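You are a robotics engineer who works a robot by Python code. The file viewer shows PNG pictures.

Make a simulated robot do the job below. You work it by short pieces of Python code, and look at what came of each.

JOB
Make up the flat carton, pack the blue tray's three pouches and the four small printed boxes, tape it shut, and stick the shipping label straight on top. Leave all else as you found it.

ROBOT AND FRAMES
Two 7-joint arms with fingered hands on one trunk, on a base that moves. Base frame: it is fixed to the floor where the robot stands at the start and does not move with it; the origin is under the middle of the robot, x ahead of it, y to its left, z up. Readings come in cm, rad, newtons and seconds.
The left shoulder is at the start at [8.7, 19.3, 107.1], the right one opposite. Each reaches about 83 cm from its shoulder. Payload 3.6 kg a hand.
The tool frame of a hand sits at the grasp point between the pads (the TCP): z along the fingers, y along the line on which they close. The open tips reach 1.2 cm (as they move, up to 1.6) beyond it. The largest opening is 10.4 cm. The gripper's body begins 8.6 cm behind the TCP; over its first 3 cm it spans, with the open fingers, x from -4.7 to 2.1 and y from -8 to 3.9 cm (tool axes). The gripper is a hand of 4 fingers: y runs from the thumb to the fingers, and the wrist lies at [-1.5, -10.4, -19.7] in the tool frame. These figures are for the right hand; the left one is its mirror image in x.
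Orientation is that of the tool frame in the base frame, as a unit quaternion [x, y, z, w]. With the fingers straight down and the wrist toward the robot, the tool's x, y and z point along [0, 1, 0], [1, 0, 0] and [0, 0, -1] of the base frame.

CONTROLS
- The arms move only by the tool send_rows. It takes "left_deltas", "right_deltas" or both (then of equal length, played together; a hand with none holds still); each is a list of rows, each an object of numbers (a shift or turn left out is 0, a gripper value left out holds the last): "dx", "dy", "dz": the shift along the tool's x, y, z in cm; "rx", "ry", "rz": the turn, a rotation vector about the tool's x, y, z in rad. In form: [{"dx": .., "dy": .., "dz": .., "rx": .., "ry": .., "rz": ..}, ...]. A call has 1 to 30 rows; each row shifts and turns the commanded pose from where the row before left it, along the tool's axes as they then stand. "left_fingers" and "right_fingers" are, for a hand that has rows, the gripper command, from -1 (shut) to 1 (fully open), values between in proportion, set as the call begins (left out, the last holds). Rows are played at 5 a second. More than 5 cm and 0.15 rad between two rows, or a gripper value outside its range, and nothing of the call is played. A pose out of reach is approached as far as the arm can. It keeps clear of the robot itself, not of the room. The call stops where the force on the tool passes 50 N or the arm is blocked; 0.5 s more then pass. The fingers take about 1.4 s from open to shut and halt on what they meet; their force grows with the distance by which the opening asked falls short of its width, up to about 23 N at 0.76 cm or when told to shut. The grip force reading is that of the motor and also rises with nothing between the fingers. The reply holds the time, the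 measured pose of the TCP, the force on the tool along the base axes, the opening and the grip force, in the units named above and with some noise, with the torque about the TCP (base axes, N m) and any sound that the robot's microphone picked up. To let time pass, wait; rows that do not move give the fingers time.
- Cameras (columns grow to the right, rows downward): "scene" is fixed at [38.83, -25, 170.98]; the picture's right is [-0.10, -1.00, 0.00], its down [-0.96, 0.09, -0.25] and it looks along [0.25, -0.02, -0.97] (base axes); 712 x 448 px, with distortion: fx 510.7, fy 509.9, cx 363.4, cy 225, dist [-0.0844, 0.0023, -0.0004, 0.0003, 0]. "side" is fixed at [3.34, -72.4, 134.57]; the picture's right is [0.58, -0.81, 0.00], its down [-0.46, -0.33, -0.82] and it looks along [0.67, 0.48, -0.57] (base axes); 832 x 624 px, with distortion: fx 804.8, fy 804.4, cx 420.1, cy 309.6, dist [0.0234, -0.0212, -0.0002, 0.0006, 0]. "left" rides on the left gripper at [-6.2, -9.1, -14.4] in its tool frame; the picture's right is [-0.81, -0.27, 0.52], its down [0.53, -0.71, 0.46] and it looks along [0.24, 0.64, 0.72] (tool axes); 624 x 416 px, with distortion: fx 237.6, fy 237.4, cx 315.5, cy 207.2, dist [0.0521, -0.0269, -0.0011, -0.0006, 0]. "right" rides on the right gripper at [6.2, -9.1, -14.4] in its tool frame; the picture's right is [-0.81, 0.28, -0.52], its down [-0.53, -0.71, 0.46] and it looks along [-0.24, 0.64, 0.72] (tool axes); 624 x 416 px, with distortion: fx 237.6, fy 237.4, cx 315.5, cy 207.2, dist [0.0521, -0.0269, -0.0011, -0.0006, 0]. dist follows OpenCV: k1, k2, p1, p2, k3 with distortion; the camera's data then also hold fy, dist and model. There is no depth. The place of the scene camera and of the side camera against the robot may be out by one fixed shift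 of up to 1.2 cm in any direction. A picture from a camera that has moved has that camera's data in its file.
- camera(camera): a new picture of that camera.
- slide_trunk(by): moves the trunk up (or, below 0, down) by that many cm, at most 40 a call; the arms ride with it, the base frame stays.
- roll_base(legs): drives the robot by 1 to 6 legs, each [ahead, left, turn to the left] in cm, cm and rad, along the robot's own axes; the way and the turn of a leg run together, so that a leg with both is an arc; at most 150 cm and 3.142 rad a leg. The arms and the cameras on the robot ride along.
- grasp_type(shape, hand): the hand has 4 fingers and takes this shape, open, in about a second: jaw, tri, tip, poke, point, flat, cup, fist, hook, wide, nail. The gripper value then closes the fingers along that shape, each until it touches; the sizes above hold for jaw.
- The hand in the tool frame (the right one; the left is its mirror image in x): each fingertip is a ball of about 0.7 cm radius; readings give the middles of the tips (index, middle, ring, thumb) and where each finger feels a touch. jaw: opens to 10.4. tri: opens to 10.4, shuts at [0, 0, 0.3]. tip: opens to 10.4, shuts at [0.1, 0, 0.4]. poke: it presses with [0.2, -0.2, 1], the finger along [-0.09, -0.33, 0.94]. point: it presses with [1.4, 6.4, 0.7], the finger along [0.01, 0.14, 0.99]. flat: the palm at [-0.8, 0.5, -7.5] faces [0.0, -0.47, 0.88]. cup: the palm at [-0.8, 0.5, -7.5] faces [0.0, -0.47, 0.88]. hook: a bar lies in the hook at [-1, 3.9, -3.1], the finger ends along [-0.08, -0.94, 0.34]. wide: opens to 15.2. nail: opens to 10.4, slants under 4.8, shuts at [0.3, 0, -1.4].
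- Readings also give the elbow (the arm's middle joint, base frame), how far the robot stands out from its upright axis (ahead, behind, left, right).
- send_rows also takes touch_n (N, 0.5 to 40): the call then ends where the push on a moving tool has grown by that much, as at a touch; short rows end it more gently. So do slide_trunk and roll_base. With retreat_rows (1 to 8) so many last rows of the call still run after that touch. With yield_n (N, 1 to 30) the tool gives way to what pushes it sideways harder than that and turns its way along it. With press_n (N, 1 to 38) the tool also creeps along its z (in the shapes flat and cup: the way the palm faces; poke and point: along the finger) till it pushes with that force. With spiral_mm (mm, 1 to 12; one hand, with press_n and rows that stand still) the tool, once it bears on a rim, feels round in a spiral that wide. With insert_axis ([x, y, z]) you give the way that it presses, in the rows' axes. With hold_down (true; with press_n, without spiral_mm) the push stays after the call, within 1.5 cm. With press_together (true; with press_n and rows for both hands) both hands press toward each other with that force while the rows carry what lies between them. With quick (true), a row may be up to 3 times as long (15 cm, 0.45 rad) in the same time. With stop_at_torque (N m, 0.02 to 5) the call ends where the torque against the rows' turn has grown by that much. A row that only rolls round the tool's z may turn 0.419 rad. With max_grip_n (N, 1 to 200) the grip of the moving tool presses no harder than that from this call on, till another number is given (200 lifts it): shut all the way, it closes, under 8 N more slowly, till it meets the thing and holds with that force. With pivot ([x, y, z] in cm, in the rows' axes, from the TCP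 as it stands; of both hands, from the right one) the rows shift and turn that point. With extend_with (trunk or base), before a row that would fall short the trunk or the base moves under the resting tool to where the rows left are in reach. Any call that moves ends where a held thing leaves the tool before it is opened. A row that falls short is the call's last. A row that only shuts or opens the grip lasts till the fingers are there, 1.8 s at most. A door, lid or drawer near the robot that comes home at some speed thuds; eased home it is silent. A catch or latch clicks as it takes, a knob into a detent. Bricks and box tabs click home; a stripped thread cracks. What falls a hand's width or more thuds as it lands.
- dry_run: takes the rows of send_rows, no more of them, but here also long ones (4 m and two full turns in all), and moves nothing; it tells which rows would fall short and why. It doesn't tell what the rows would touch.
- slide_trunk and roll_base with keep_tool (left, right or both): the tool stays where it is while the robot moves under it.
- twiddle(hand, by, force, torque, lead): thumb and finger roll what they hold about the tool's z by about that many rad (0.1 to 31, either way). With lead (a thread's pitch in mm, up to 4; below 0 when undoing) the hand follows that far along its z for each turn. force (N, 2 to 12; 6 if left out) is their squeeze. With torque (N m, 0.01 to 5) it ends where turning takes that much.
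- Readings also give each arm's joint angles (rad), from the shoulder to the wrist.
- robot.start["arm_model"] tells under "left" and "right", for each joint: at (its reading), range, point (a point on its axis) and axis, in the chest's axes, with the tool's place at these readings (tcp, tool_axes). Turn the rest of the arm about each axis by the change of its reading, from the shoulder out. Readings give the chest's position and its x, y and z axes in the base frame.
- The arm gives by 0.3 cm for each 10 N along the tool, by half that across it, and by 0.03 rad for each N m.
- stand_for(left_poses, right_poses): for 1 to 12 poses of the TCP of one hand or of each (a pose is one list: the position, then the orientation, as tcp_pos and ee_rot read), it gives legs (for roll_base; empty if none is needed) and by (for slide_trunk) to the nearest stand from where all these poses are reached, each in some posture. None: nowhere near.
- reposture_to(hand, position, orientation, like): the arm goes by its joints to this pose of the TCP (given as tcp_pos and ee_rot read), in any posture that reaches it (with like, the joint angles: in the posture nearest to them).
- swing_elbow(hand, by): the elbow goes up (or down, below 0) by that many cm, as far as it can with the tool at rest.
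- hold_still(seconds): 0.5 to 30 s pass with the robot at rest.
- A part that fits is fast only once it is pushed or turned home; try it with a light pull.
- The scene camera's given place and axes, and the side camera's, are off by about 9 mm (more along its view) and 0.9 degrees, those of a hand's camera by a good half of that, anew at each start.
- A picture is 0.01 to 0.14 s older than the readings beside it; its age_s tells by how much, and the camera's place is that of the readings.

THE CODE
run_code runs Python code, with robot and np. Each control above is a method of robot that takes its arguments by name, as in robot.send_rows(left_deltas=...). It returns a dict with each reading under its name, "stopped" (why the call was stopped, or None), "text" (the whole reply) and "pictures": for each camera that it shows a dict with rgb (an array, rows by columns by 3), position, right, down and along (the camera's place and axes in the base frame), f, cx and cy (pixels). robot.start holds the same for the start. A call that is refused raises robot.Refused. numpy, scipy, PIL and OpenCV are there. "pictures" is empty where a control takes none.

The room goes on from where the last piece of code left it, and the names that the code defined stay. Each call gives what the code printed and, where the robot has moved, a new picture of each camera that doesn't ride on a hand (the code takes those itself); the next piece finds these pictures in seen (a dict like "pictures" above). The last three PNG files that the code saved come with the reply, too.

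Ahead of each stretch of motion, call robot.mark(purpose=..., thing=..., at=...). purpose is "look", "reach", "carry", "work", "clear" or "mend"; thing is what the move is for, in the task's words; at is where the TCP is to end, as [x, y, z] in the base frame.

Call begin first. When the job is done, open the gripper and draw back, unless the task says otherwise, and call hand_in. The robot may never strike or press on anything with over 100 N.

Request:
begin()

```text
The code runs in /workdir/runs/start0.
clock: 0.0
left_tcp_pos: [48.16, -5.87, 107.18]
left_ee_rot: [0.707, 0.708, 0.0, 0.0]
left_force: [-0.5, -0.2, 0.4]
left_moment: [0.03, 0.03, -0.02]
left_finger_gap: 10.35
left_grasp_force: 0.0
left_shape: jaw
left_fingertips: [[-0.5, 5.77, 0.38], [1.04, 5.89, 0.35], [2.78, 5.99, -0.03], [-0.01, -5.91, 0.3]]
left_joint angles: [2.351, 0.152, -1.105, 1.777, 1.159, -2.011, 1.422]
left_elbow: [38.96, 21.47, 114.24]
right_tcp_pos: [26.56, -40.53, 106.68]
right_ee_rot: [0.707, 0.707, 0.0, 0.0]
right_force: [-0.6, 0.3, -0.8]
right_moment: [-0.04, -0.02, -0.01]
right_finger_gap: 10.35
right_grasp_force: 0.1
right_shape: jaw
right_fingertips: [[0.61, 5.79, 0.28], [-1.13, 5.98, 0.44], [-2.76, 5.85, -0.01], [-0.06, -5.92, 0.21]]
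right_joint angles: [0.003, 1.241, 1.744, 2.265, 1.813, -2.011, 0.41]
right_elbow: [4.11, -49.63, 101.25]
trunk travel left (down, up): [-30.0, 23.6]
robot x, y, heading: [-0.32, 0.18, -0.004]
stands out: [55.7, 28.4, 27.7, 56.0]
chest position: [6.92, 0.01, 108.19]
chest axes: [[0.8266, 0.0, -0.5628], [0.0, 1.0, 0.0], [0.5628, 0.0, 0.8266]]
at 0 s; pictures: scene, side
```

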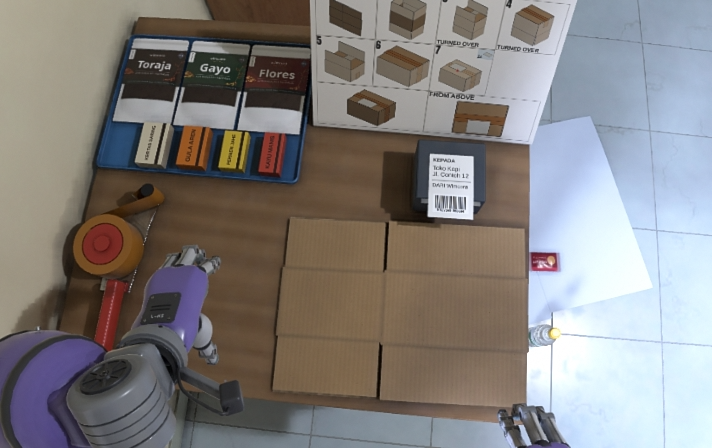

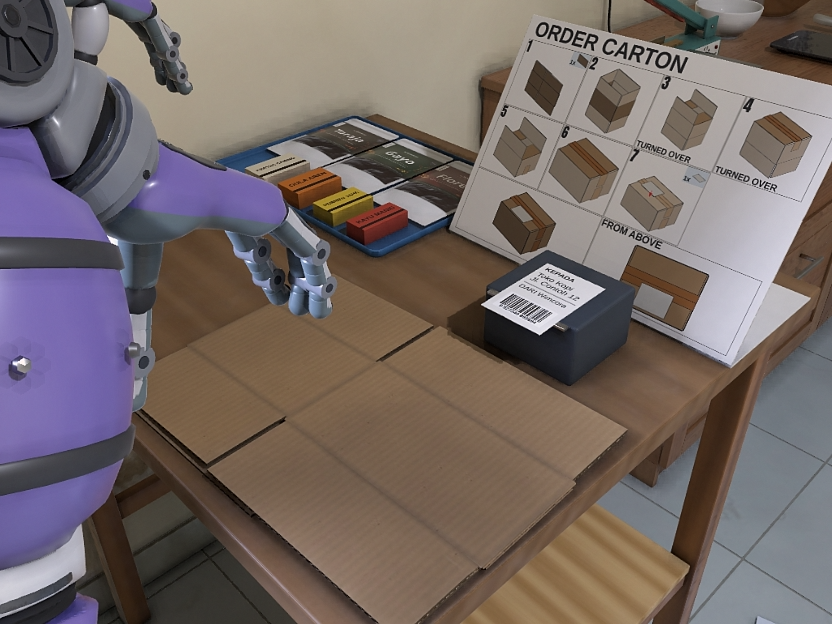

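```python
import numpy as np, cv2, os, json
from PIL import Image
print(robot.start.keys())
print(robot.start['text'])
print(json.dumps(robot.start['arm_model'],default=lambda o:np.asarray(o).tolist()))
P=robot.start['pictures']
for k,v in P.items():
    print(k,{a:(b if a!='rgb' else b.shape) for a,b in v.items()})
def crop(img,x0,y0,x1,y1,s,name):
    c=img[y0:y1,x0:x1]
    c=cv2.resize(c,None,fx=s,fy=s,interpolation=cv2.INTER_CUBIC)
    Image.fromarray(c).save(name)
crop(P['side']['rgb'],440,0,832,380,3,'a.png')
crop(P['scene']['rgb'],40,0,340,360,3,'b.png')
crop(P['scene']['rgb'],260,0,600,448,2.5,'c.png')
print(os.getcwd())
```

```text
dict_keys(['stopped', 'text', 'clock', 'left_tcp_pos', 'left_ee_rot', 'left_force', 'left_moment', 'left_finger_gap', 'left_grasp_force', 'left_shape', 'left_fingertips', 'left_joint angles', 'left_elbow', 'right_tcp_pos', 'right_ee_rot', 'right_force', 'right_moment', 'right_finger_gap', 'right_grasp_force', 'right_shape', 'right_fingertips', 'right_joint angles', 'right_elbow', 'trunk travel left (down, up)', 'robot x, y, heading', 'stands out', 'chest position', 'chest axes', 'pictures', 'arm_model'])
clock: 0.0
left_tcp_pos: [48.16, -5.87, 107.18]
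left_ee_rot: [0.707, 0.708, 0.0, 0.0]
left_force: [-0.5, -0.2, 0.4]
left_moment: [0.03, 0.03, -0.02]
left_finger_gap: 10.35
left_grasp_force: 0.0
left_shape: jaw
left_fingertips: [[-0.5, 5.77, 0.38], [1.04, 5.89, 0.35], [2.78, 5.99, -0.03], [-0.01, -5.91, 0.3]]
left_joint angles: [2.351, 0.152, -1.105, 1.777, 1.159, -2.011, 1.422]
left_elbow: [38.96, 21.47, 114.24]
right_tcp_pos: [26.56, -40.53, 106.68]
right_ee_rot: [0.707, 0.707, 0.0, 0.0]
right_force: [-0.6, 0.3, -0.8]
right_moment: [-0.04, -0.02, -0.01]
right_finger_gap: 10.35
right_grasp_force: 0.1
right_shape: jaw
right_fingertips: [[0.61, 5.79, 0.28], [-1.13, 5.98, 0.44], [-2.76, 5.85, -0.01], [-0.06, -5.92, 0.21]]
right_joint angles: [0.003, 1.241, 1.744, 2.265, 1.813, -2.011, 0.41]
right_elbow: [4.11, -49.63, 101.25]
trunk travel left (down, up): [-30.0, 23.6]
robot x, y, heading: [-0.32, 0.18, -0.004]
stands out: [55.7, 28.4, 27.7, 56.0]
chest position: [6.92, 0.01, 108.19]
chest axes: [[0.8266, 0.0, -0.5628], [0.0, 1.0, 0.0], [0.5628, 0.0, 0.8266]]
{"left": {"at": [2.35043, 0.15254, -1.10427, 1.77744, 1.15855, -2.0101, 1.42209], "range": [[-1.15192, 2.96706], [-0.40143, 2.56563], [-2.56563, 2.56563], [0.03491, 2.51327], [-2.86234, 2.86234], [-2.00713, 2.00713], [-3.00197, 3.00197]], "point": [[2.0, 12.46, 0.0], [2.0, 19.26, 0.0], [8.58, 20.68, 6.5], [23.29, 21.43, 22.89], [21.86, 13.08, 27.55], [14.82, -4.45, 32.72], [20.03, -4.45, 30.95]], "axis": [[0.0, -1.0, 0.0], [-0.703, 0.0, 0.7112], [-0.7029, -0.152, -0.6948], [0.6765, -0.4446, -0.5871], [0.3592, 0.8952, -0.2639], [-0.318, -0.1484, -0.9364], [-0.9469, -0.0003, 0.3216]], "slides": [false, false, false, false, false, false, false], "tcp": [34.55, -5.94, 22.29], "tool_axes": [[-0.0003, 1.0, -0.0002], [0.8267, 0.0004, 0.5626], [0.5626, 0.0, -0.8267]]}, "right":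 {"at": [0.00384, 1.24093, 1.74393, 2.26544, 1.8134, -2.0101, 0.40963], "range": [[-1.15192, 2.96706], [-0.40143, 2.56563], [-2.56563, 2.56563], [0.03491, 2.51327], [-2.86234, 2.86234], [-2.00713, 2.00713], [-3.00197, 3.00197]], "point": [[2.0, -12.46, 0.0], [2.0, -19.26, 0.0], [2.01, -28.12, -3.03], [1.53, -49.71, -7.39], [-0.05, -49.1, 2.13], [-2.71, -42.05, 20.2], [2.5, -42.05, 18.43]], "axis": [[0.0, -1.0, 0.0], [-1.0, 0.0, -0.0038], [0.0012, -0.9461, -0.324], [-0.9844, 0.0558, -0.1667], [-0.1359, 0.3604, 0.9229], [0.1282, -0.9173, 0.3771], [0.9469, 0.0002, -0.3214]], "slides": [false, false, false, false, false, false, false], "tcp": [17.02, -40.54, 9.77], "tool_axes": [[-0.0002, 1.0, 0.0001], [0.8266, 0.0001, 0.5628], [0.5628, 0.0001, -0.8266]]}}
scene {'position': array([ 38.83, -25.  , 170.98]), 'right': array([-0.095 , -0.9955,  0.    ]), 'down': array([-0.963 ,  0.0919, -0.2532]), 'along': array([ 0.2521, -0.024 , -0.9674]), 'f': 510.7, 'cx': 363.4, 'cy': 225.0, 'fy': 509.9, 'dist': array([-0.0844,  0.0023, -0.0004,  0.0003,  0.    ]), 'model': 'radial', 'age_s': 0.119, 'rgb': (448, 712, 3)}
right {'position': array([ 17.38, -34.5 , 121.06]), 'right': array([ 0.2748, -0.8116,  0.5156]), 'down': array([-0.7129, -0.5318, -0.4572]), 'along': array([ 0.6452, -0.242 , -0.7247]), 'f': 237.6, 'cx': 315.5, 'cy': 207.2, 'fy': 237.4, 'dist': array([ 0.0521, -0.0269, -0.0011, -0.0006,  0.    ]), 'model': 'radial', 'age_s': 0.024, 'rgb': (416, 624, 3)}
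left {'position': array([ 39.08, -12.15, 121.58]), 'right': array([-0.2744, -0.8103, -0.5178]), 'down': array([-0.714 ,  0.5323, -0.4547]), 'along': array([ 0.6441,  0.2449, -0.7247]), 'f': 237.6, 'cx': 315.5, 'cy': 207.2, 'fy': 237.4, 'dist': array([ 0.0521, -0.0269, -0.0011, -0.0006,  0.    ]), 'model': 'radial', 'age_s': 0.04, 'rgb': (416, 624, 3)}
side {'position': array([  3.34, -72.4 , 134.57]), 'right': array([ 0.5836, -0.812 ,  0.    ]), 'down': array([-0.4627, -0.3325, -0.8218]), 'along': array([ 0.6673,  0.4796, -0.5698]), 'f': 804.8, 'cx': 420.1, 'cy': 309.6, 'fy': 804.4, 'dist': array([ 0.0234, -0.0212, -0.0002,  0.0006,  0.    ]), 'model': 'radial', 'age_s': 0.098, 'rgb': (624, 832, 3)}
/workdir/runs/start0
at 0 s; pictures: a.png, b.png, c.png
```

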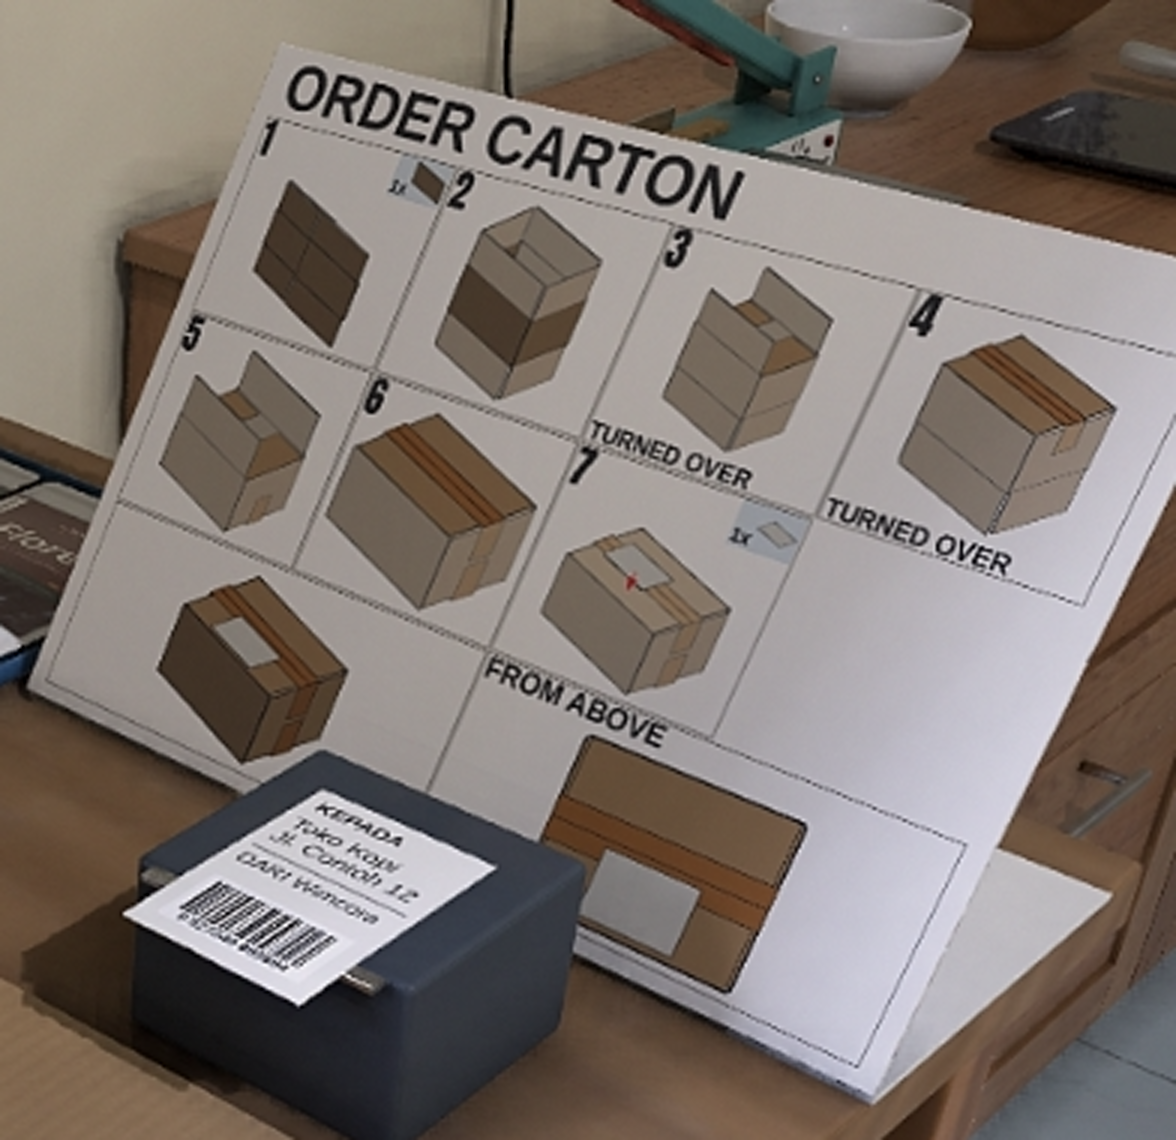

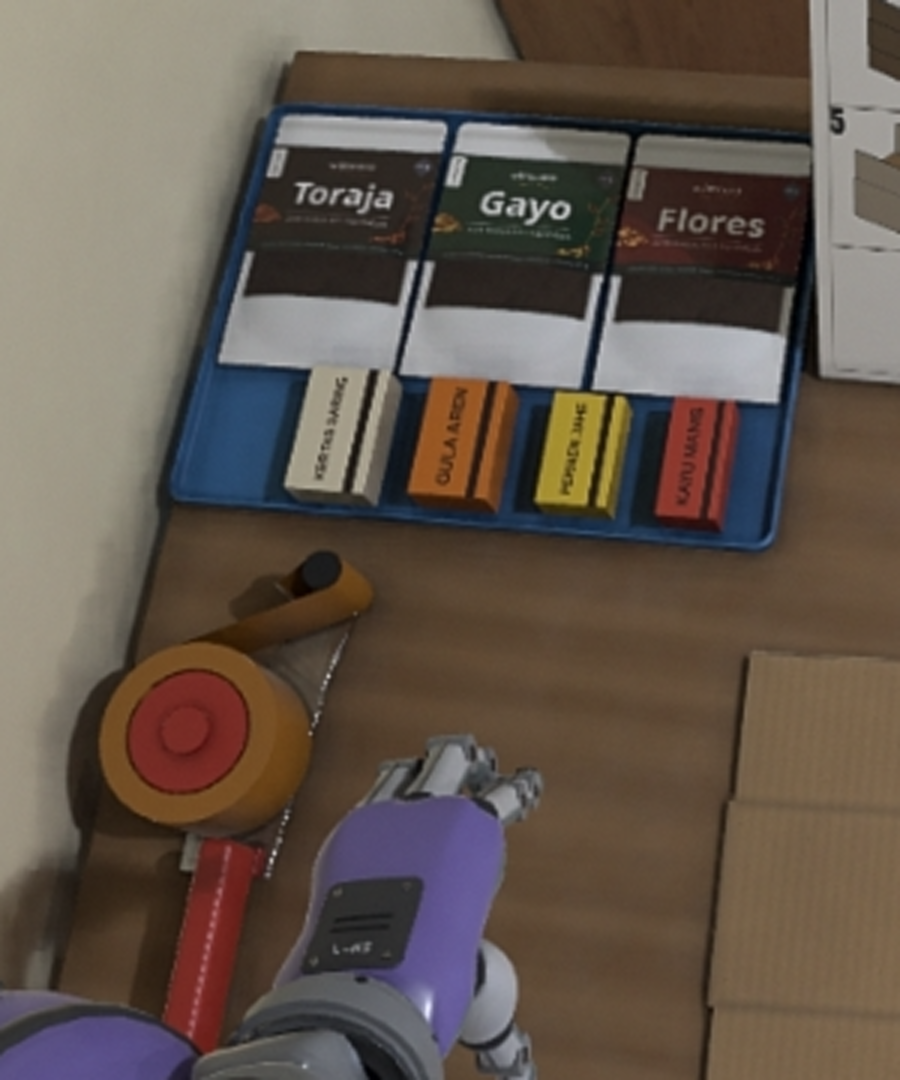

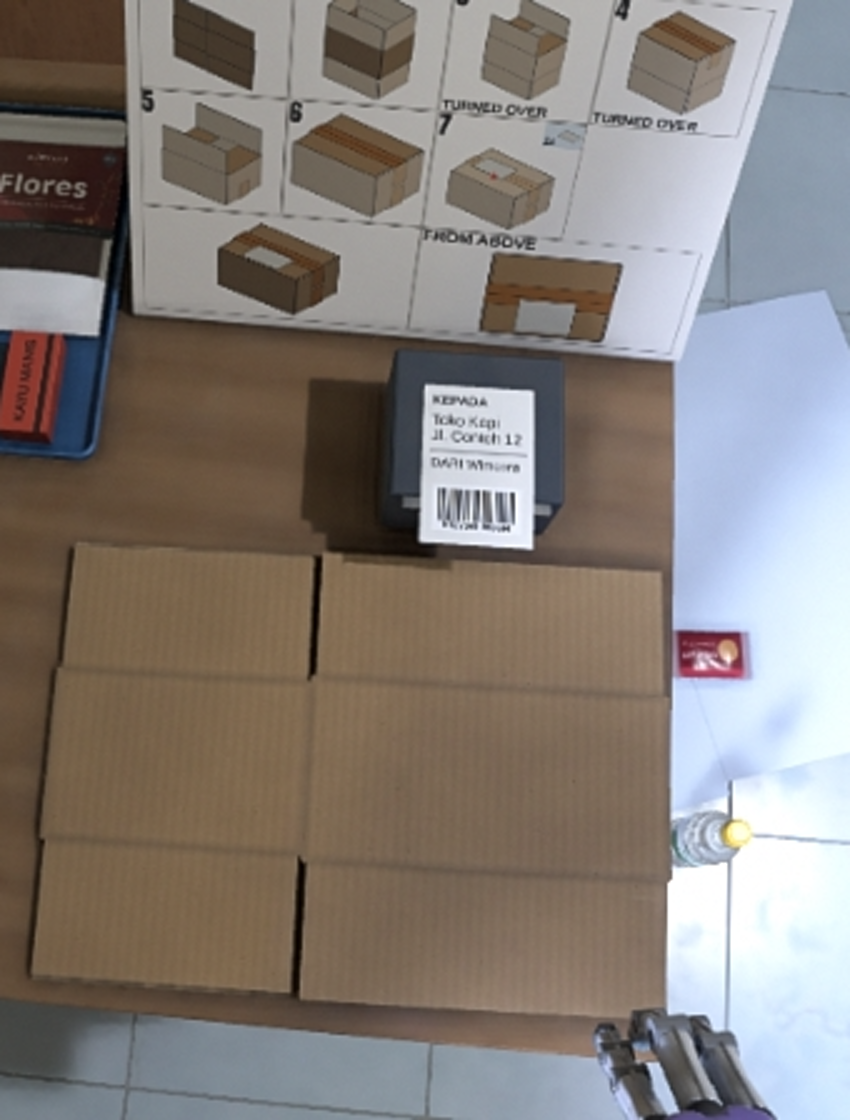

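```python
crop(P['left']['rgb'],0,0,624,416,2,'a.png')
crop(P['right']['rgb'],0,0,624,416,2,'b.png')
crop(P['side']['rgb'],100,230,660,624,2.4,'c.png')
```

```text
at 0 s; pictures: a.png, b.png, c.png
```

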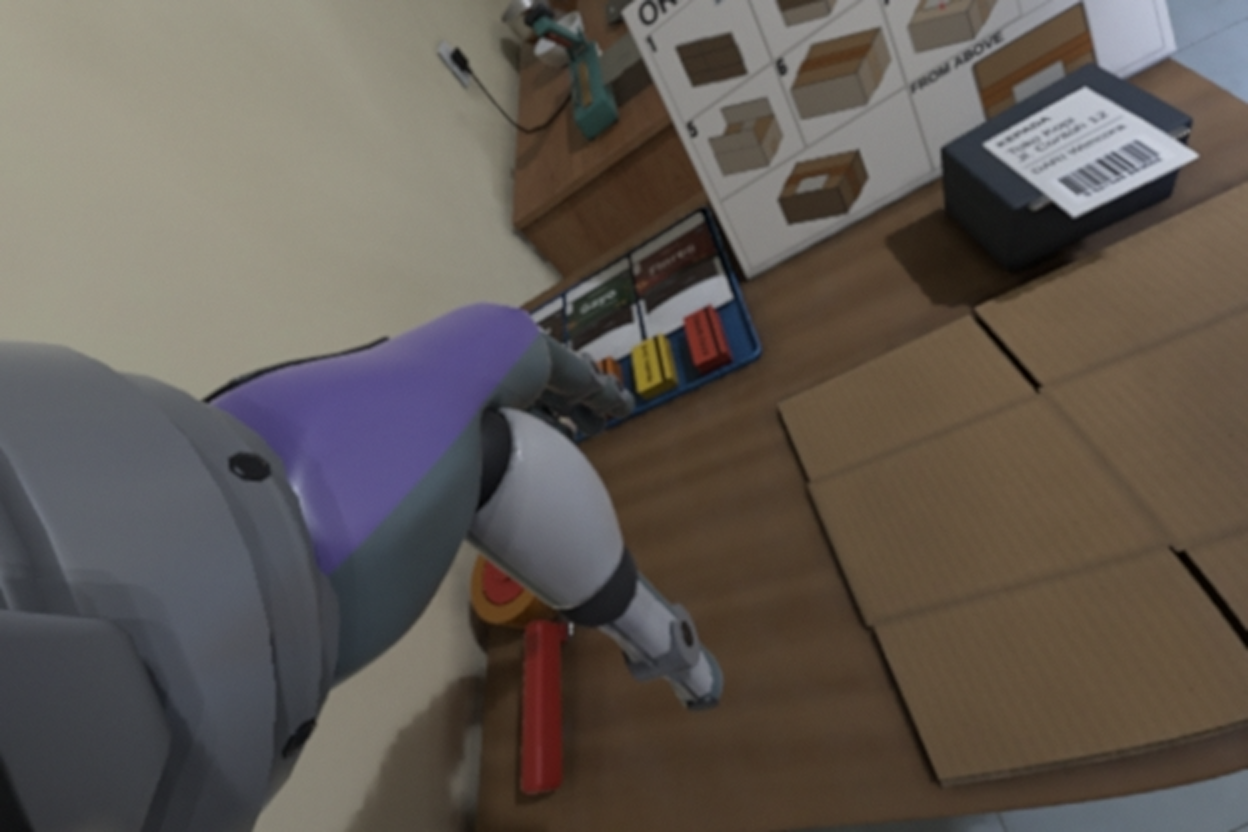

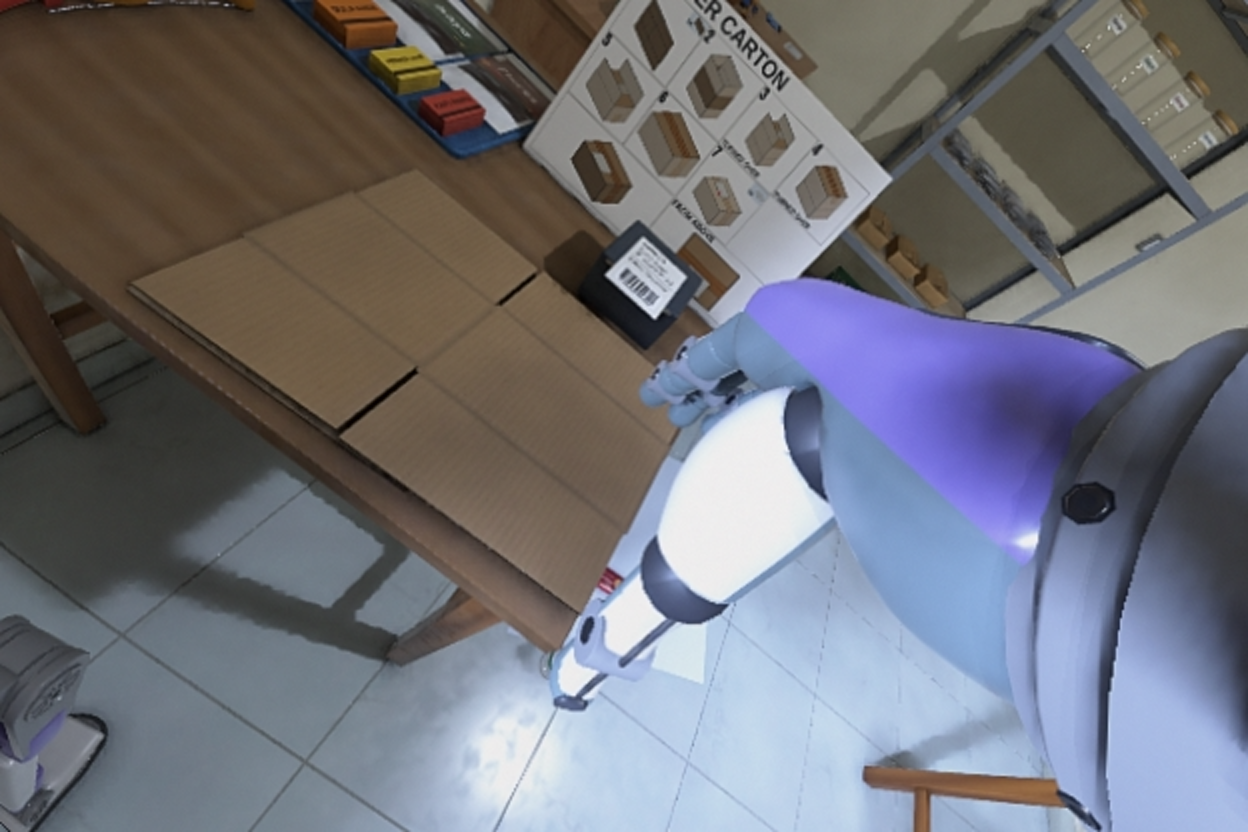

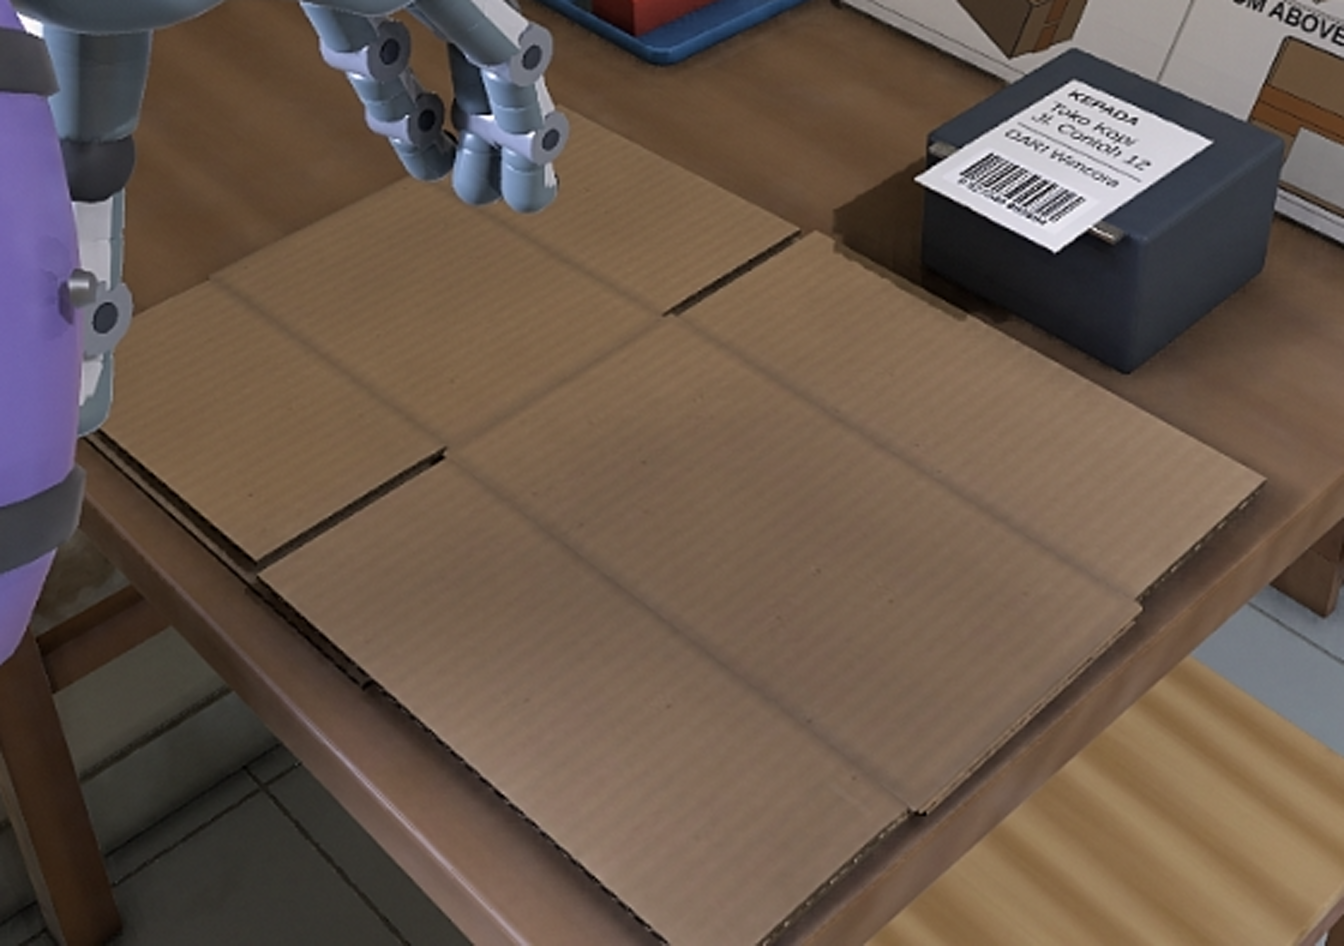

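```python
from scipy.spatial.transform import Rotation as Rot
from scipy.optimize import least_squares
np.set_printoptions(precision=2,suppress=True,linewidth=160)
def Kd(c): return np.array([[c['f'],0,c['cx']],[0,c.get('fy',c['f']),c['cy']],[0,0,1.]]),np.array(c['dist'],float)
def Rc(c): return np.array([c['right'],c['down'],c['along']],float)
def proj(c,X):
    X=np.atleast_2d(np.array(X,float)); K,d=Kd(c)
    Y=(X-c['position'])@Rc(c).T
    uv,_=cv2.projectPoints(Y,np.zeros(3),np.zeros(3),K,d)
    return uv[:,0,:]
def ray(c,uv):
    K,d=Kd(c)
    p=cv2.undistortPointsIter(np.array([[uv]],float),K,d,None,None,(3,50,1e-9))[0,0]
    v=Rc(c).T@np.array([p[0],p[1],1.]); return v/np.linalg.norm(v)
def onz(c,uv,z):
    v=ray(c,uv); return c['position']+v*(z-c['position'][2])/v[2]
def tri(obs):
    A=np.zeros((3,3));b=np.zeros(3)
    for c,uv in obs:
        v=ray(c,uv);M=np.eye(3)-np.outer(v,v);A+=M;b+=M@c['position']
    X=np.linalg.solve(A,b)
    err=[np.linalg.norm(np.cross(X-c['position'],ray(c,uv))) for c,uv in obs]
    return X,np.array(err)
def grid(img,x0,y0,x1,y1,s,name,step=20,pts=None):
    c=cv2.resize(img[y0:y1,x0:x1],None,fx=s,fy=s,interpolation=cv2.INTER_CUBIC).copy()
    for x in range((x0//step+1)*step,x1,step):
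        X=int((x-x0+0.5)*s); cv2.line(c,(X,0),(X,8),(255,255,0),1); cv2.putText(c,str(x),(X-12,20),0,0.4,(255,255,0),1)
    for y in range((y0//step+1)*step,y1,step):
        Y=int((y-y0+0.5)*s); cv2.line(c,(0,Y),(8,Y),(255,255,0),1); cv2.putText(c,str(y),(10,Y+4),0,0.4,(255,255,0),1)
    if pts is not None:
        for p in pts: cv2.circle(c,(int((p[0]-x0+0.5)*s),int((p[1]-y0+0.5)*s)),3,(0,255,0),1)
    Image.fromarray(c).save(name)
S,D,L,R_=P['scene'],P['side'],P['left'],P['right']
def c2(x,y): return (260+x/2.5-0.3,y/2.5-0.3)
def d2(x,y): return (100+x/2.4-0.3,230+y/2.4-0.3)
def h(x,y): return (x/2-.25,y/2-.25)
feats={
'slot far inner':[(S,c2(313,677)),(D,d2(668,315)),(L,h(1039,389)),(R_,h(499,304))],
'slot near inner':[(S,c2(301,857)),(D,d2(445,452)),(L,h(1176,549)),(R_,h(415,370))],
'far right':[(S,c2(662,572)),(D,d2(1266,481))],
'far left':[(S,c2(76,545)),(L,h(779,404)),(R_,h(416,170))],
'near left':[(S,c2(32,974)),(L,h(940,781)),(R_,h(130,283))],
'slot far outer(Lside)':[(S,c2(315,556)),(D,d2(800,231)),(L,h(973,312)),(R_,h(536,271))],
'slot near outer(Lside)':[(S,c2(294,991)),(D,d2(258,561)),(R_,h(337,428))],
'right fold far':[(S,c2(670,698)),(D,d2(1141,606))],
'right fold near':[(S,c2(670,881)),(D,d2(921,812)),(R_,h(627,533))],
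'left fold near':[(S,c2(41,838)),(D,d2(209,276)),(L,h(868,628)),(R_,h(243,236))],
'left fold far':[(S,c2(56,668)),(L,h(808,484)),(R_,h(352,191))],
'label nl':[(S,c2(419,543)),(D,d2(915,179)),(L,h(1074,217)),(R_,h(605,275))],
'label nr':[(S,c2(533,549)),(D,d2(1055,252)),(L,h(1198,156)),(R_,h(656,319))],
'label fl':[(S,c2(424,384)),(D,d2(1073,80)),(L,h(983,144)),(R_,h(643,237))],
'label fr':[(S,c2(534,390)),(D,d2(1213,142)),(L,h(1085,87)),(R_,h(687,277))],
'board bl':[(S,c2(133,314)),(D,(449.5,230.5)),(L,h(748,277)),(R_,h(523,146))],
'board br':[(S,c2(680,360)),(D,(731,366)),(L,h(1176,50))],
}
for k,o in feats.items():
    X,e=tri(o); X2,e2=tri([oo for oo in o if oo[0] is S or oo[0] is D]) if sum(oo[0] is S or oo[0] is D for oo in o)==2 else (None,None)
    print(k,X,e,X2)
```

```text
slot far inner [ 54.57 -29.41  81.75] [1.38 0.57 1.05 0.61] [ 53.59 -30.43  82.71]
slot near inner [ 42.38 -27.43  81.53] [1.44 0.68 0.93 0.52] [ 41.55 -28.45  82.63]
far right [ 58.41 -55.91  83.38] [0.21 0.21] [ 58.41 -55.91  83.38]
far left [ 64.87 -13.57  82.1 ] [0.6  0.64 0.11] None
near left [36.21 -8.97 82.09] [1.24 1.06 0.35] None
slot far outer(Lside) [ 63.08 -30.52  81.63] [1.1  0.6  0.73 0.6 ] [ 62.26 -31.44  82.53]
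slot near outer(Lside) [ 33.25 -26.71  83.19] [0.84 0.93 0.92] [ 32.98 -27.12  82.91]
right fold far [ 49.47 -54.95  83.65] [0.36 0.36] [ 49.47 -54.95  83.65]
right fold near [ 37.99 -52.4   82.77] [1.16 0.9  1.35] [ 37.36 -53.08  83.59]
left fold near [ 45.21 -10.03  81.28] [1.19 0.66 0.87 0.36] [ 44.57 -10.8   81.68]
left fold far [ 56.16 -11.85  82.45] [0.61 0.73 0.27] None
label nl [ 62.03 -37.13  87.6 ] [1.38 0.7  1.06 0.59] [ 60.91 -38.1   88.79]
label nr [ 60.96 -44.65  87.57] [1.56 0.59 1.15 0.68] [ 59.62 -45.55  89.02]
label fl [ 73.22 -38.88  87.6 ] [1.22 0.57 0.97 0.6 ] [ 72.1  -39.76  88.75]
label fr [ 72.19 -46.44  87.55] [1.4  0.56 1.06 0.67] [ 70.84 -47.25  88.94]
board bl [ 83.63 -18.87  80.89] [0.74 0.63 0.73 0.62] [ 83.11 -19.64  81.23]
board br [ 76.46 -60.18  80.32] [1.38 0.72 1.25] [ 74.74 -60.43  82.44]
at 0 s; pictures: none, as the robot has not moved
```

```python
import time
def cam(name,n=1):
    ims=[];c=None
    for i in range(n):
        r=robot.camera(camera=name); c=dict(r['pictures'][name]); ims.append(c['rgb'].astype(np.float32))
    c['rgb']=np.clip(np.mean(ims,0)+.5,0,255).astype(np.uint8); return c
t=time.time()
S=cam('scene',6);D=cam('side',6);L=cam('left',4);R_=cam('right',4)
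print(time.time()-t)
r=robot.camera(camera='scene'); print(r.keys()); print(r['text'][:300])
def gam(img,g=0.7): return (255*(img/255.)**g).astype(np.uint8)
grid(gam(S['rgb']),50,170,250,380,5,'a.png',10)
grid(gam(L['rgb']),200,170,400,416,4,'b.png',10)
grid(gam(R_['rgb']),0,0,200,100,5,'c.png',10)
```

```text
18.473134517669678
dict_keys(['stopped', 'text', 'taken', 'pictures'])
taken
at 0 s; pictures: a.png, b.png, c.png
```

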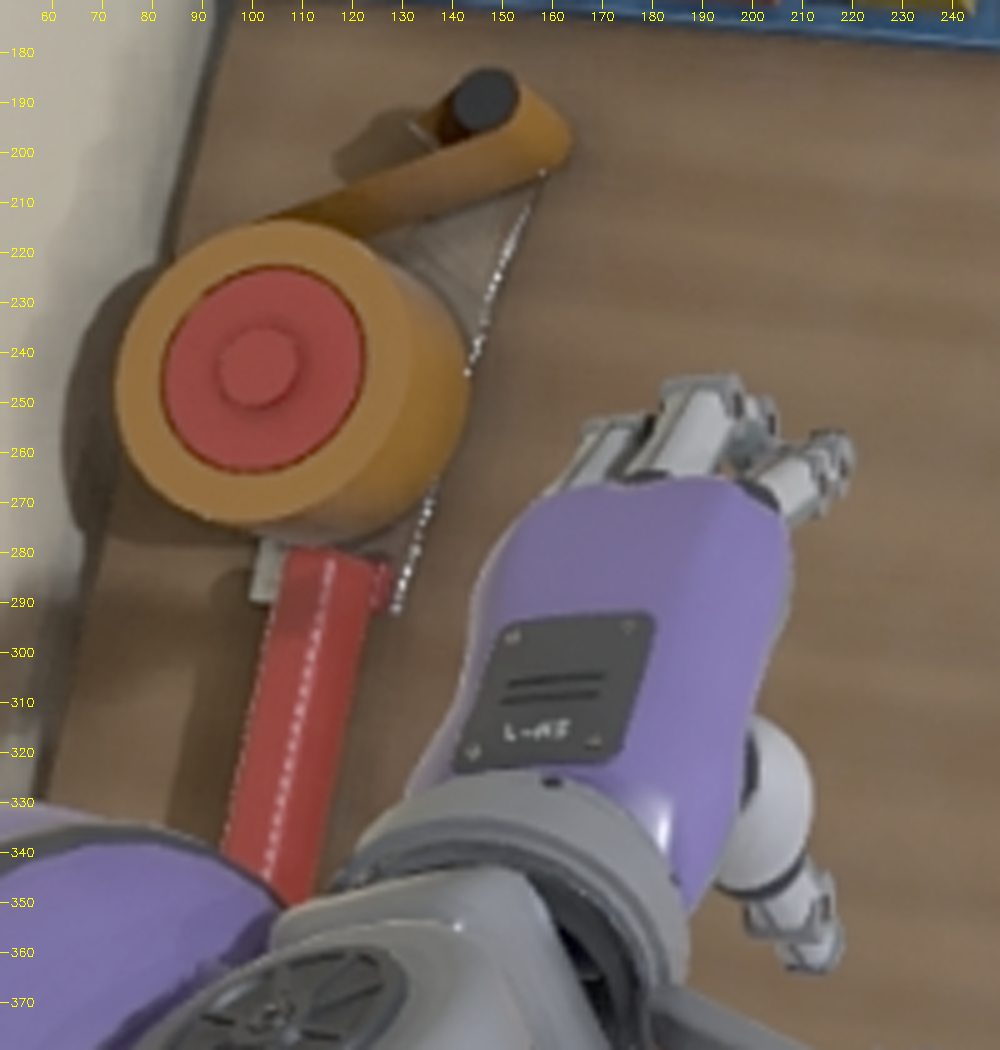

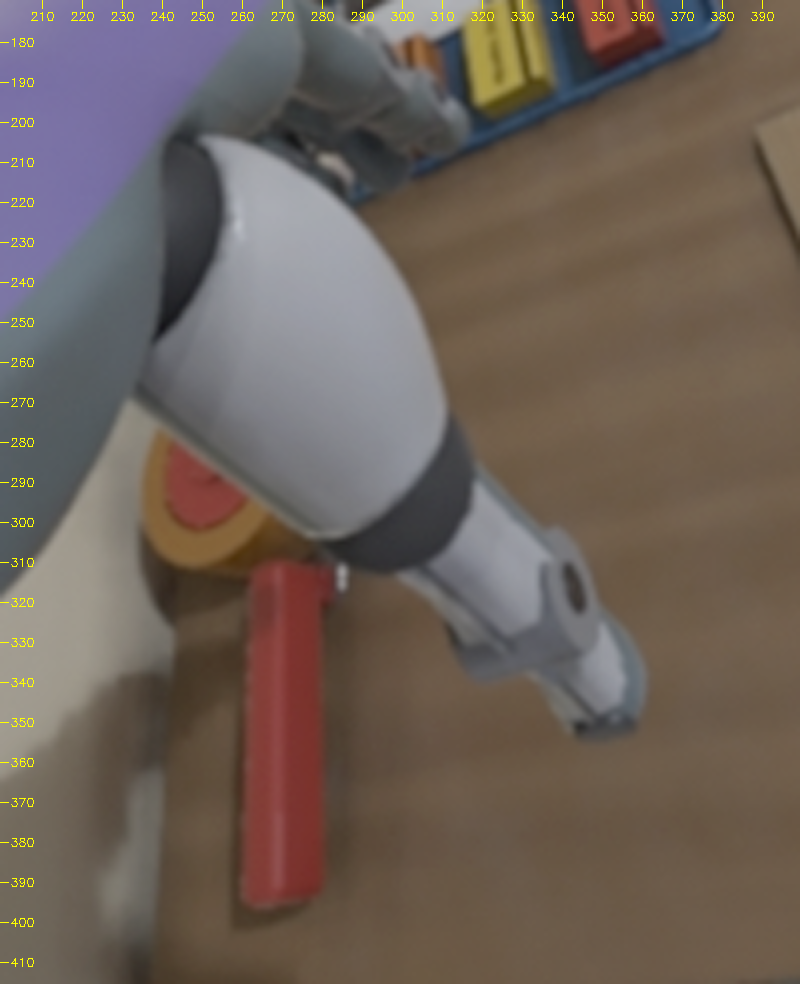

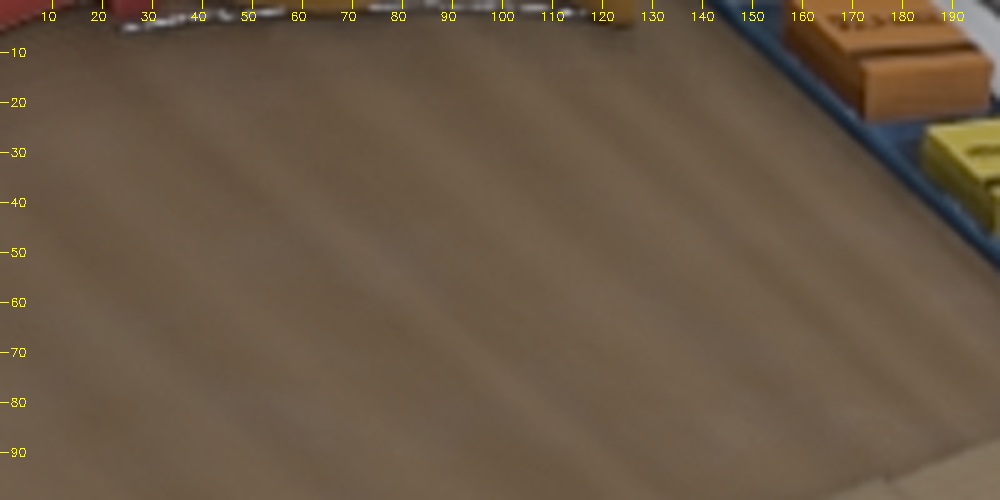

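```python
st=robot.start
def pose(r,h): return np.array(r[h+'_tcp_pos'],float),Rot.from_quat(r[h+'_ee_rot']).as_matrix()
def tips(r,h):
    p,R=pose(r,h); return p+np.array(r[h+'_fingertips'])@R.T
TL,TR=tips(st,'left'),tips(st,'right')
print(TL,TR)
for nm,c in (('S',S),('D',D),('L',L),('R',R_)): print(nm,proj(c,TL).round(1).tolist(),proj(c,TR).round(1).tolist())
def tile(specs,name):
    ims=[]
    for (img,x0,y0,x1,y1,s,step,pts) in specs:
        grid(img,x0,y0,x1,y1,s,'_t.png',step,pts); ims.append(np.array(Image.open('_t.png')))
    os.remove('_t.png')
    H=max(i.shape[0] for i in ims)
    Image.fromarray(np.hstack([np.pad(i,((0,H-i.shape[0]),(0,6),(0,0))) for i in ims])).save(name)
A=np.vstack([TL,TR])
tile([(gam(D['rgb']),120,20,220,110,6,10,proj(D,A)),(gam(D['rgb']),250,240,350,330,6,10,proj(D,A))],'a.png')
tile([(gam(L['rgb']),270,170,330,230,6,10,proj(L,TL)),(gam(L['rgb']),320,310,380,370,6,10,proj(L,TL)),(gam(R_['rgb']),310,160,370,220,6,10,proj(R_,TR)),(gam(R_['rgb']),260,310,320,370,6,10,proj(R_,TR))],'b.png')
tile([(gam(S['rgb']),160,230,240,300,6,10,proj(S,A)),(gam(S['rgb']),180,320,240,380,6,10,proj(S,A)),(gam(S['rgb']),485,390,565,448,6,10,proj(S,A))],'c.png')
```

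```text
[[ 53.93  -6.36 106.8 ]
 [ 54.05  -4.82 106.83]
 [ 54.15  -3.08 107.21]
 [ 42.25  -5.89 106.88]] [[ 32.35 -39.92 106.4 ]
 [ 32.54 -41.66 106.24]
 [ 32.41 -43.29 106.69]
 [ 20.64 -40.59 106.47]]
S [[208.7, 251.4], [196.9, 251.5], [182.7, 251.4], [207.2, 343.4]] [[490.5, 399.0], [503.9, 395.7], [518.1, 395.5], [509.7, 499.4]]
D [[180.8, 85.7], [171.4, 82.0], [160.2, 74.7], [76.8, 119.2]] [[271.0, 292.7], [293.5, 302.4], [311.0, 306.0], [123.7, 394.5]]
L [[303.3, 198.4], [289.6, 206.3], [272.4, 213.6], [343.7, 338.1]] [[5083751638135.1, -484845276170.8], [81329144266.4, -9813022907.7], [182234674.2, -26406356.3], [11002.1, 1657.7]]
R [[140.4, -92.5], [130.5, -99.5], [120.9, -108.6], [60.6, -77.6]] [[326.0, 195.2], [340.4, 204.8], [356.7, 212.9], [286.8, 335.9]]
at 0 s; pictures: a.png, b.png, c.png
```

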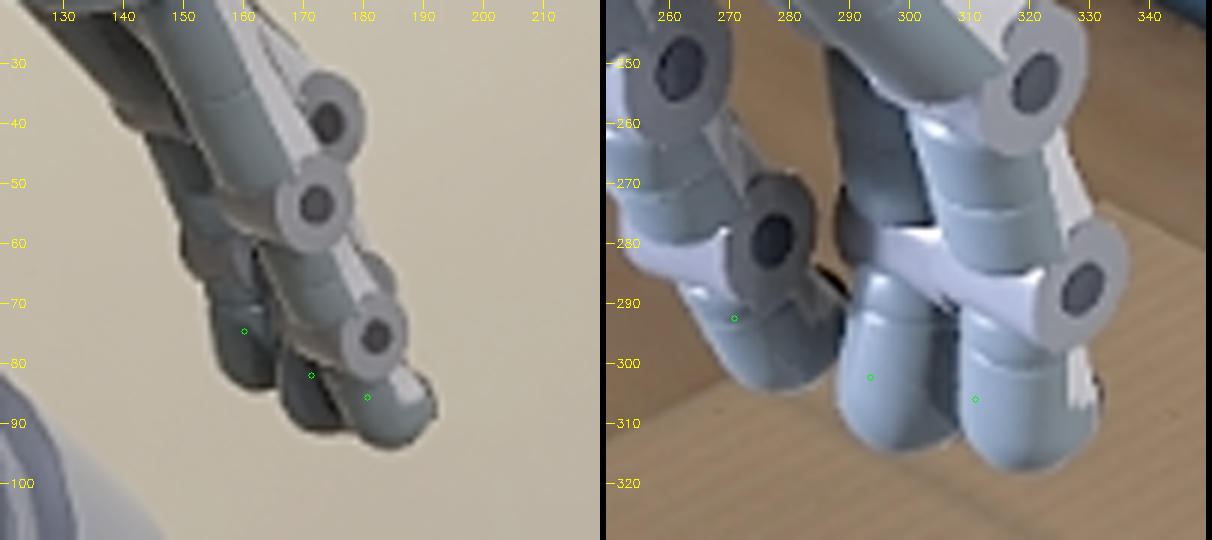

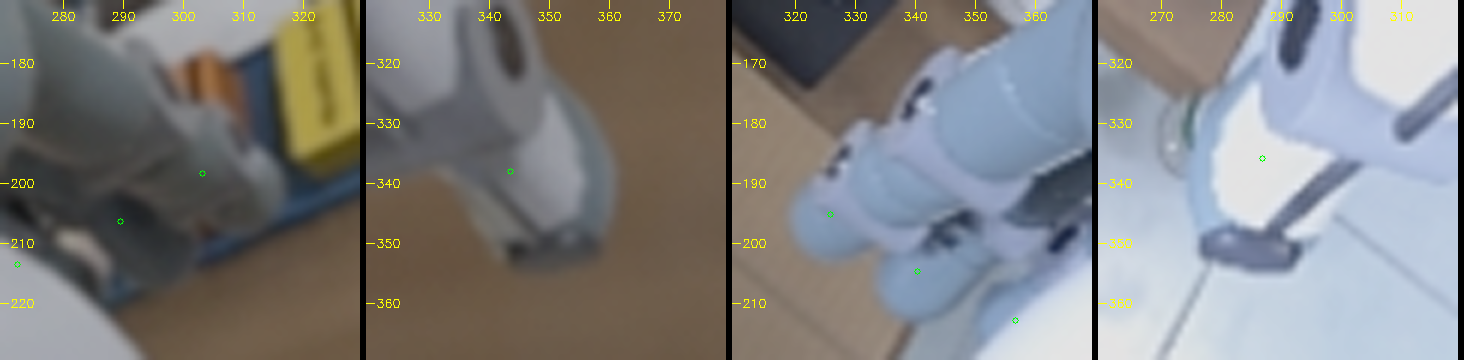

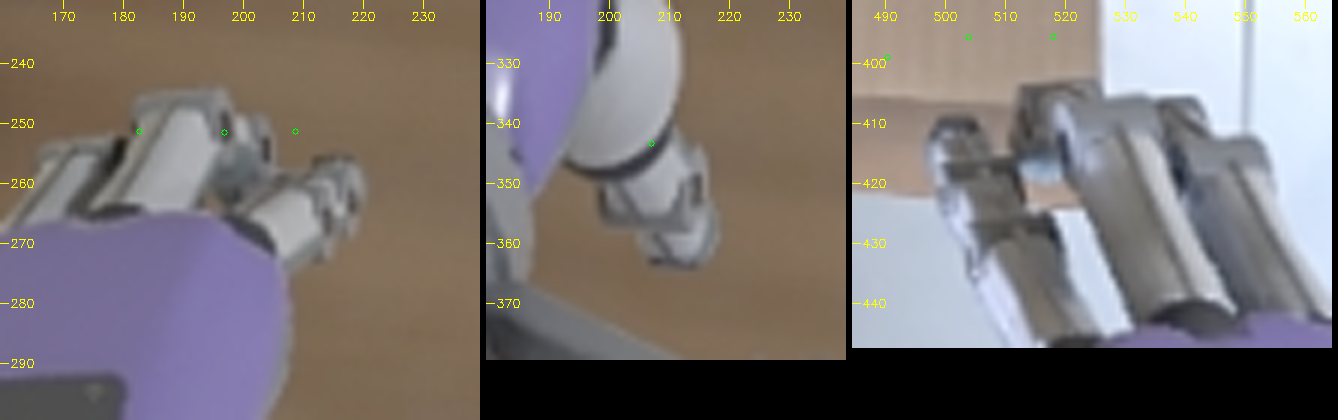

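```python
CAL={k:np.zeros(6) for k in ('scene','side','left','right')}
def corr(c,name,x=None):
    x=CAL[name] if x is None else x
    R=Rc(c); c=dict(c)
    c['position']=c['position']+R.T@x[:3]
    R2=Rot.from_rotvec(x[3:]).as_matrix()@R
    c['right'],c['down'],c['along']=R2
    return c
NM={id(P[k]):k for k in P}
OBS=[] # (name, camdict, key, uv, sigma)
for k,o in feats.items():
    if k.startswith('board'): sg=1.0
    else: sg=0.6
    for c,uv in o: OBS.append((NM[id(c)],c,k,uv,sg))
KN=[('side',D,TL[0],(184.5,87),1.2),('side',D,TL[1],(173.5,84.5),1.2),('side',D,TL[2],(162.5,77),1.2),
('side',D,TR[0],(278,294),1.5),('side',D,TR[1],(299.5,303.5),1.5),('side',D,TR[2],(319.5,306.5),1.5),
('left',L,TL[0],(309,200.5),1.2),('left',L,TL[1],(295,209),1.2),('left',L,TL[3],(349.5,340.5),2),
('right',R_,TR[0],(326.5,195.5),1.2),('right',R_,TR[1],(341,205.5),1.2),('right',R_,TR[3],(286.5,338),2),
('scene',S,TL[3],(212,358),1.2),('scene',S,TL[0],(214,263),1.5),('scene',S,TR[0],(502.5,415),1.5),('scene',S,TR[1],(516,413.5),1.5)]
ZC=[] # extra constraints
def BA(verbose=True):
    keys=sorted(set(o[2] for o in OBS)); names=list(CAL)
    X0=np.array([tri([(corr(o[1],o[0]),o[3]) for o in OBS if o[2]==k])[0] for k in keys])
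    def res(x):
        cal={n:x[6*i:6*i+6] for i,n in enumerate(names)}; X=dict(zip(keys,x[24:].reshape(-1,3))); r=[]
        for n,c,k,uv,sg in OBS: r+=list((proj(corr(c,n,cal[n]),X[k])[0]-uv)/sg)
        for n,c,Y,uv,sg in KN: r+=list((proj(corr(c,n,cal[n]),Y)[0]-uv)/sg)
        for n in names:
            a,b=(0.9,0.012) if n in('scene','side') else (0.35,0.007)
            r+=list(cal[n][:3]/a)+list(cal[n][3:]/b)
        for f in ZC: r+=list(np.atleast_1d(f(X)))
        return np.array(r)
    x0=np.concatenate([CAL[n] for n in names]+[X0.ravel()])
    s=least_squares(res,x0,loss='soft_l1')
    for i,n in enumerate(names): CAL[n]=s.x[6*i:6*i+6]
    X=dict(zip(keys,s.x[24:].reshape(-1,3)))
    if verbose:
        print('cost',s.cost,len(s.fun))
        for n in names: print(n,CAL[n][:3],np.degrees(CAL[n][3:]))
        for k in keys: print(k,X[k],[ (o[0][0:2],(proj(corr(o[1],o[0]),X[k])[0]-o[3]).round(1).tolist()) for o in OBS if o[2]==k])
        print([(n[:2],(proj(corr(c,n),Y)[0]-uv).round(1).tolist()) for n,c,Y,uv,sg in KN])
    return X
X=BA()
```

```text
cost 24.987728883065174 172
scene [-0.53 -1.    1.69] [-0.42  0.58  0.25]
side [-0.61  0.19  0.4 ] [-0.25 -0.1  -0.3 ]
left [-0.44 -0.19 -0.44] [-0.16  0.06  0.25]
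right [ 0.02 -0.08 -0.  ] [0.1  0.1  0.06]
board bl [ 85.09 -18.14  80.25] [('sc', [0.5, -0.3]), ('si', [-0.3, -0.3]), ('le', [-0.2, 0.2]), ('ri', [-0.1, 0.7])]
board br [ 77.44 -59.42  80.28] [('sc', [0.2, 0.1]), ('si', [0.0, -0.1]), ('le', [-0.1, 0.2])]
far left [ 66.78 -12.81  80.56] [('sc', [0.1, 0.3]), ('le', [-0.5, -0.0]), ('ri', [0.3, 0.1])]
far right [ 60.8  -54.75  81.14] [('sc', [-0.1, 0.1]), ('si', [0.1, -0.0])]
label fl [ 74.22 -38.39  87.37] [('sc', [0.0, 0.2]), ('si', [-0.0, 0.1]), ('le', [-0.2, -0.1]), ('ri', [0.1, -0.1])]
label fr [ 73.12 -45.95  87.34] [('sc', [-0.1, 0.1]), ('si', [0.0, 0.1]), ('le', [-0.1, -0.2]), ('ri', [0.0, -0.1])]
label nl [ 63.03 -36.66  87.29] [('sc', [-0.1, -0.8]), ('si', [-0.4, 0.4]), ('le', [0.1, -0.3]), ('ri', [-0.0, -0.1])]
label nr [ 61.88 -44.16  87.28] [('sc', [-0.5, -0.6]), ('si', [0.1, -0.0]), ('le', [0.4, -0.0]), ('ri', [-0.5, 0.1])]
left fold far [ 57.84 -11.06  80.73] [('sc', [0.7, 0.0]), ('le', [-0.3, 0.0]), ('ri', [-0.2, -0.0])]
left fold near [46.12 -9.27 80.56] [('sc', [-0.0, -0.2]), ('si', [-0.1, 0.3]), ('le', [0.4, -0.7]), ('ri', [-0.5, -0.5])]
near left [37.13 -8.2  80.68] [('sc', [-0.1, -0.3]), ('le', [0.1, 0.1]), ('ri', [-0.0, 0.0])]
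right fold far [ 51.7  -53.77  81.32] [('sc', [0.1, -0.1]), ('si', [-0.1, 0.0])]
right fold near [ 39.43 -51.87  81.07] [('sc', [0.2, -1.1]), ('si', [-0.3, 0.1]), ('ri', [0.2, 0.2])]
slot far inner [ 55.54 -28.85  81.2 ] [('sc', [-0.7, -0.1]), ('si', [0.7, -0.4]), ('le', [0.4, 0.3]), ('ri', [-0.6, 0.4])]
slot far outer(Lside) [ 64.03 -30.04  81.27] [('sc', [0.5, 1.1]), ('si', [0.2, -0.2]), ('le', [-0.5, 1.1]), ('ri', [1.3, -0.2])]
slot near inner [ 43.16 -26.95  81.16] [('sc', [0.1, 0.5]), ('si', [-0.1, 0.1]), ('le', [-0.2, 0.1]), ('ri', [0.9, -0.4])]
slot near outer(Lside) [ 34.53 -25.54  81.36] [('sc', [-0.6, 0.2]), ('si', [0.2, -0.2]), ('ri', [0.1, 0.8])]
[('si', [-1.2, 0.5]), ('si', [0.3, -0.6]), ('si', [0.0, -0.3]), ('si', [-0.0, -0.4]), ('si', [1.3, -0.2]), ('si', [-0.8, 0.3]), ('le', [-0.4, 0.8]), ('le', [0.0, -0.1]), ('le', [0.3, -2.2]), ('ri', [-0.3, 0.3]), ('ri', [-0.3, -0.2]), ('ri', [0.3, -1.2]), ('sc', [0.0, -0.2]), ('sc', [0.1, 0.1]), ('sc', [0.6, 2.1]), ('sc', [0.9, 0.2])]
at 0 s; pictures: none, as the robot has not moved
```

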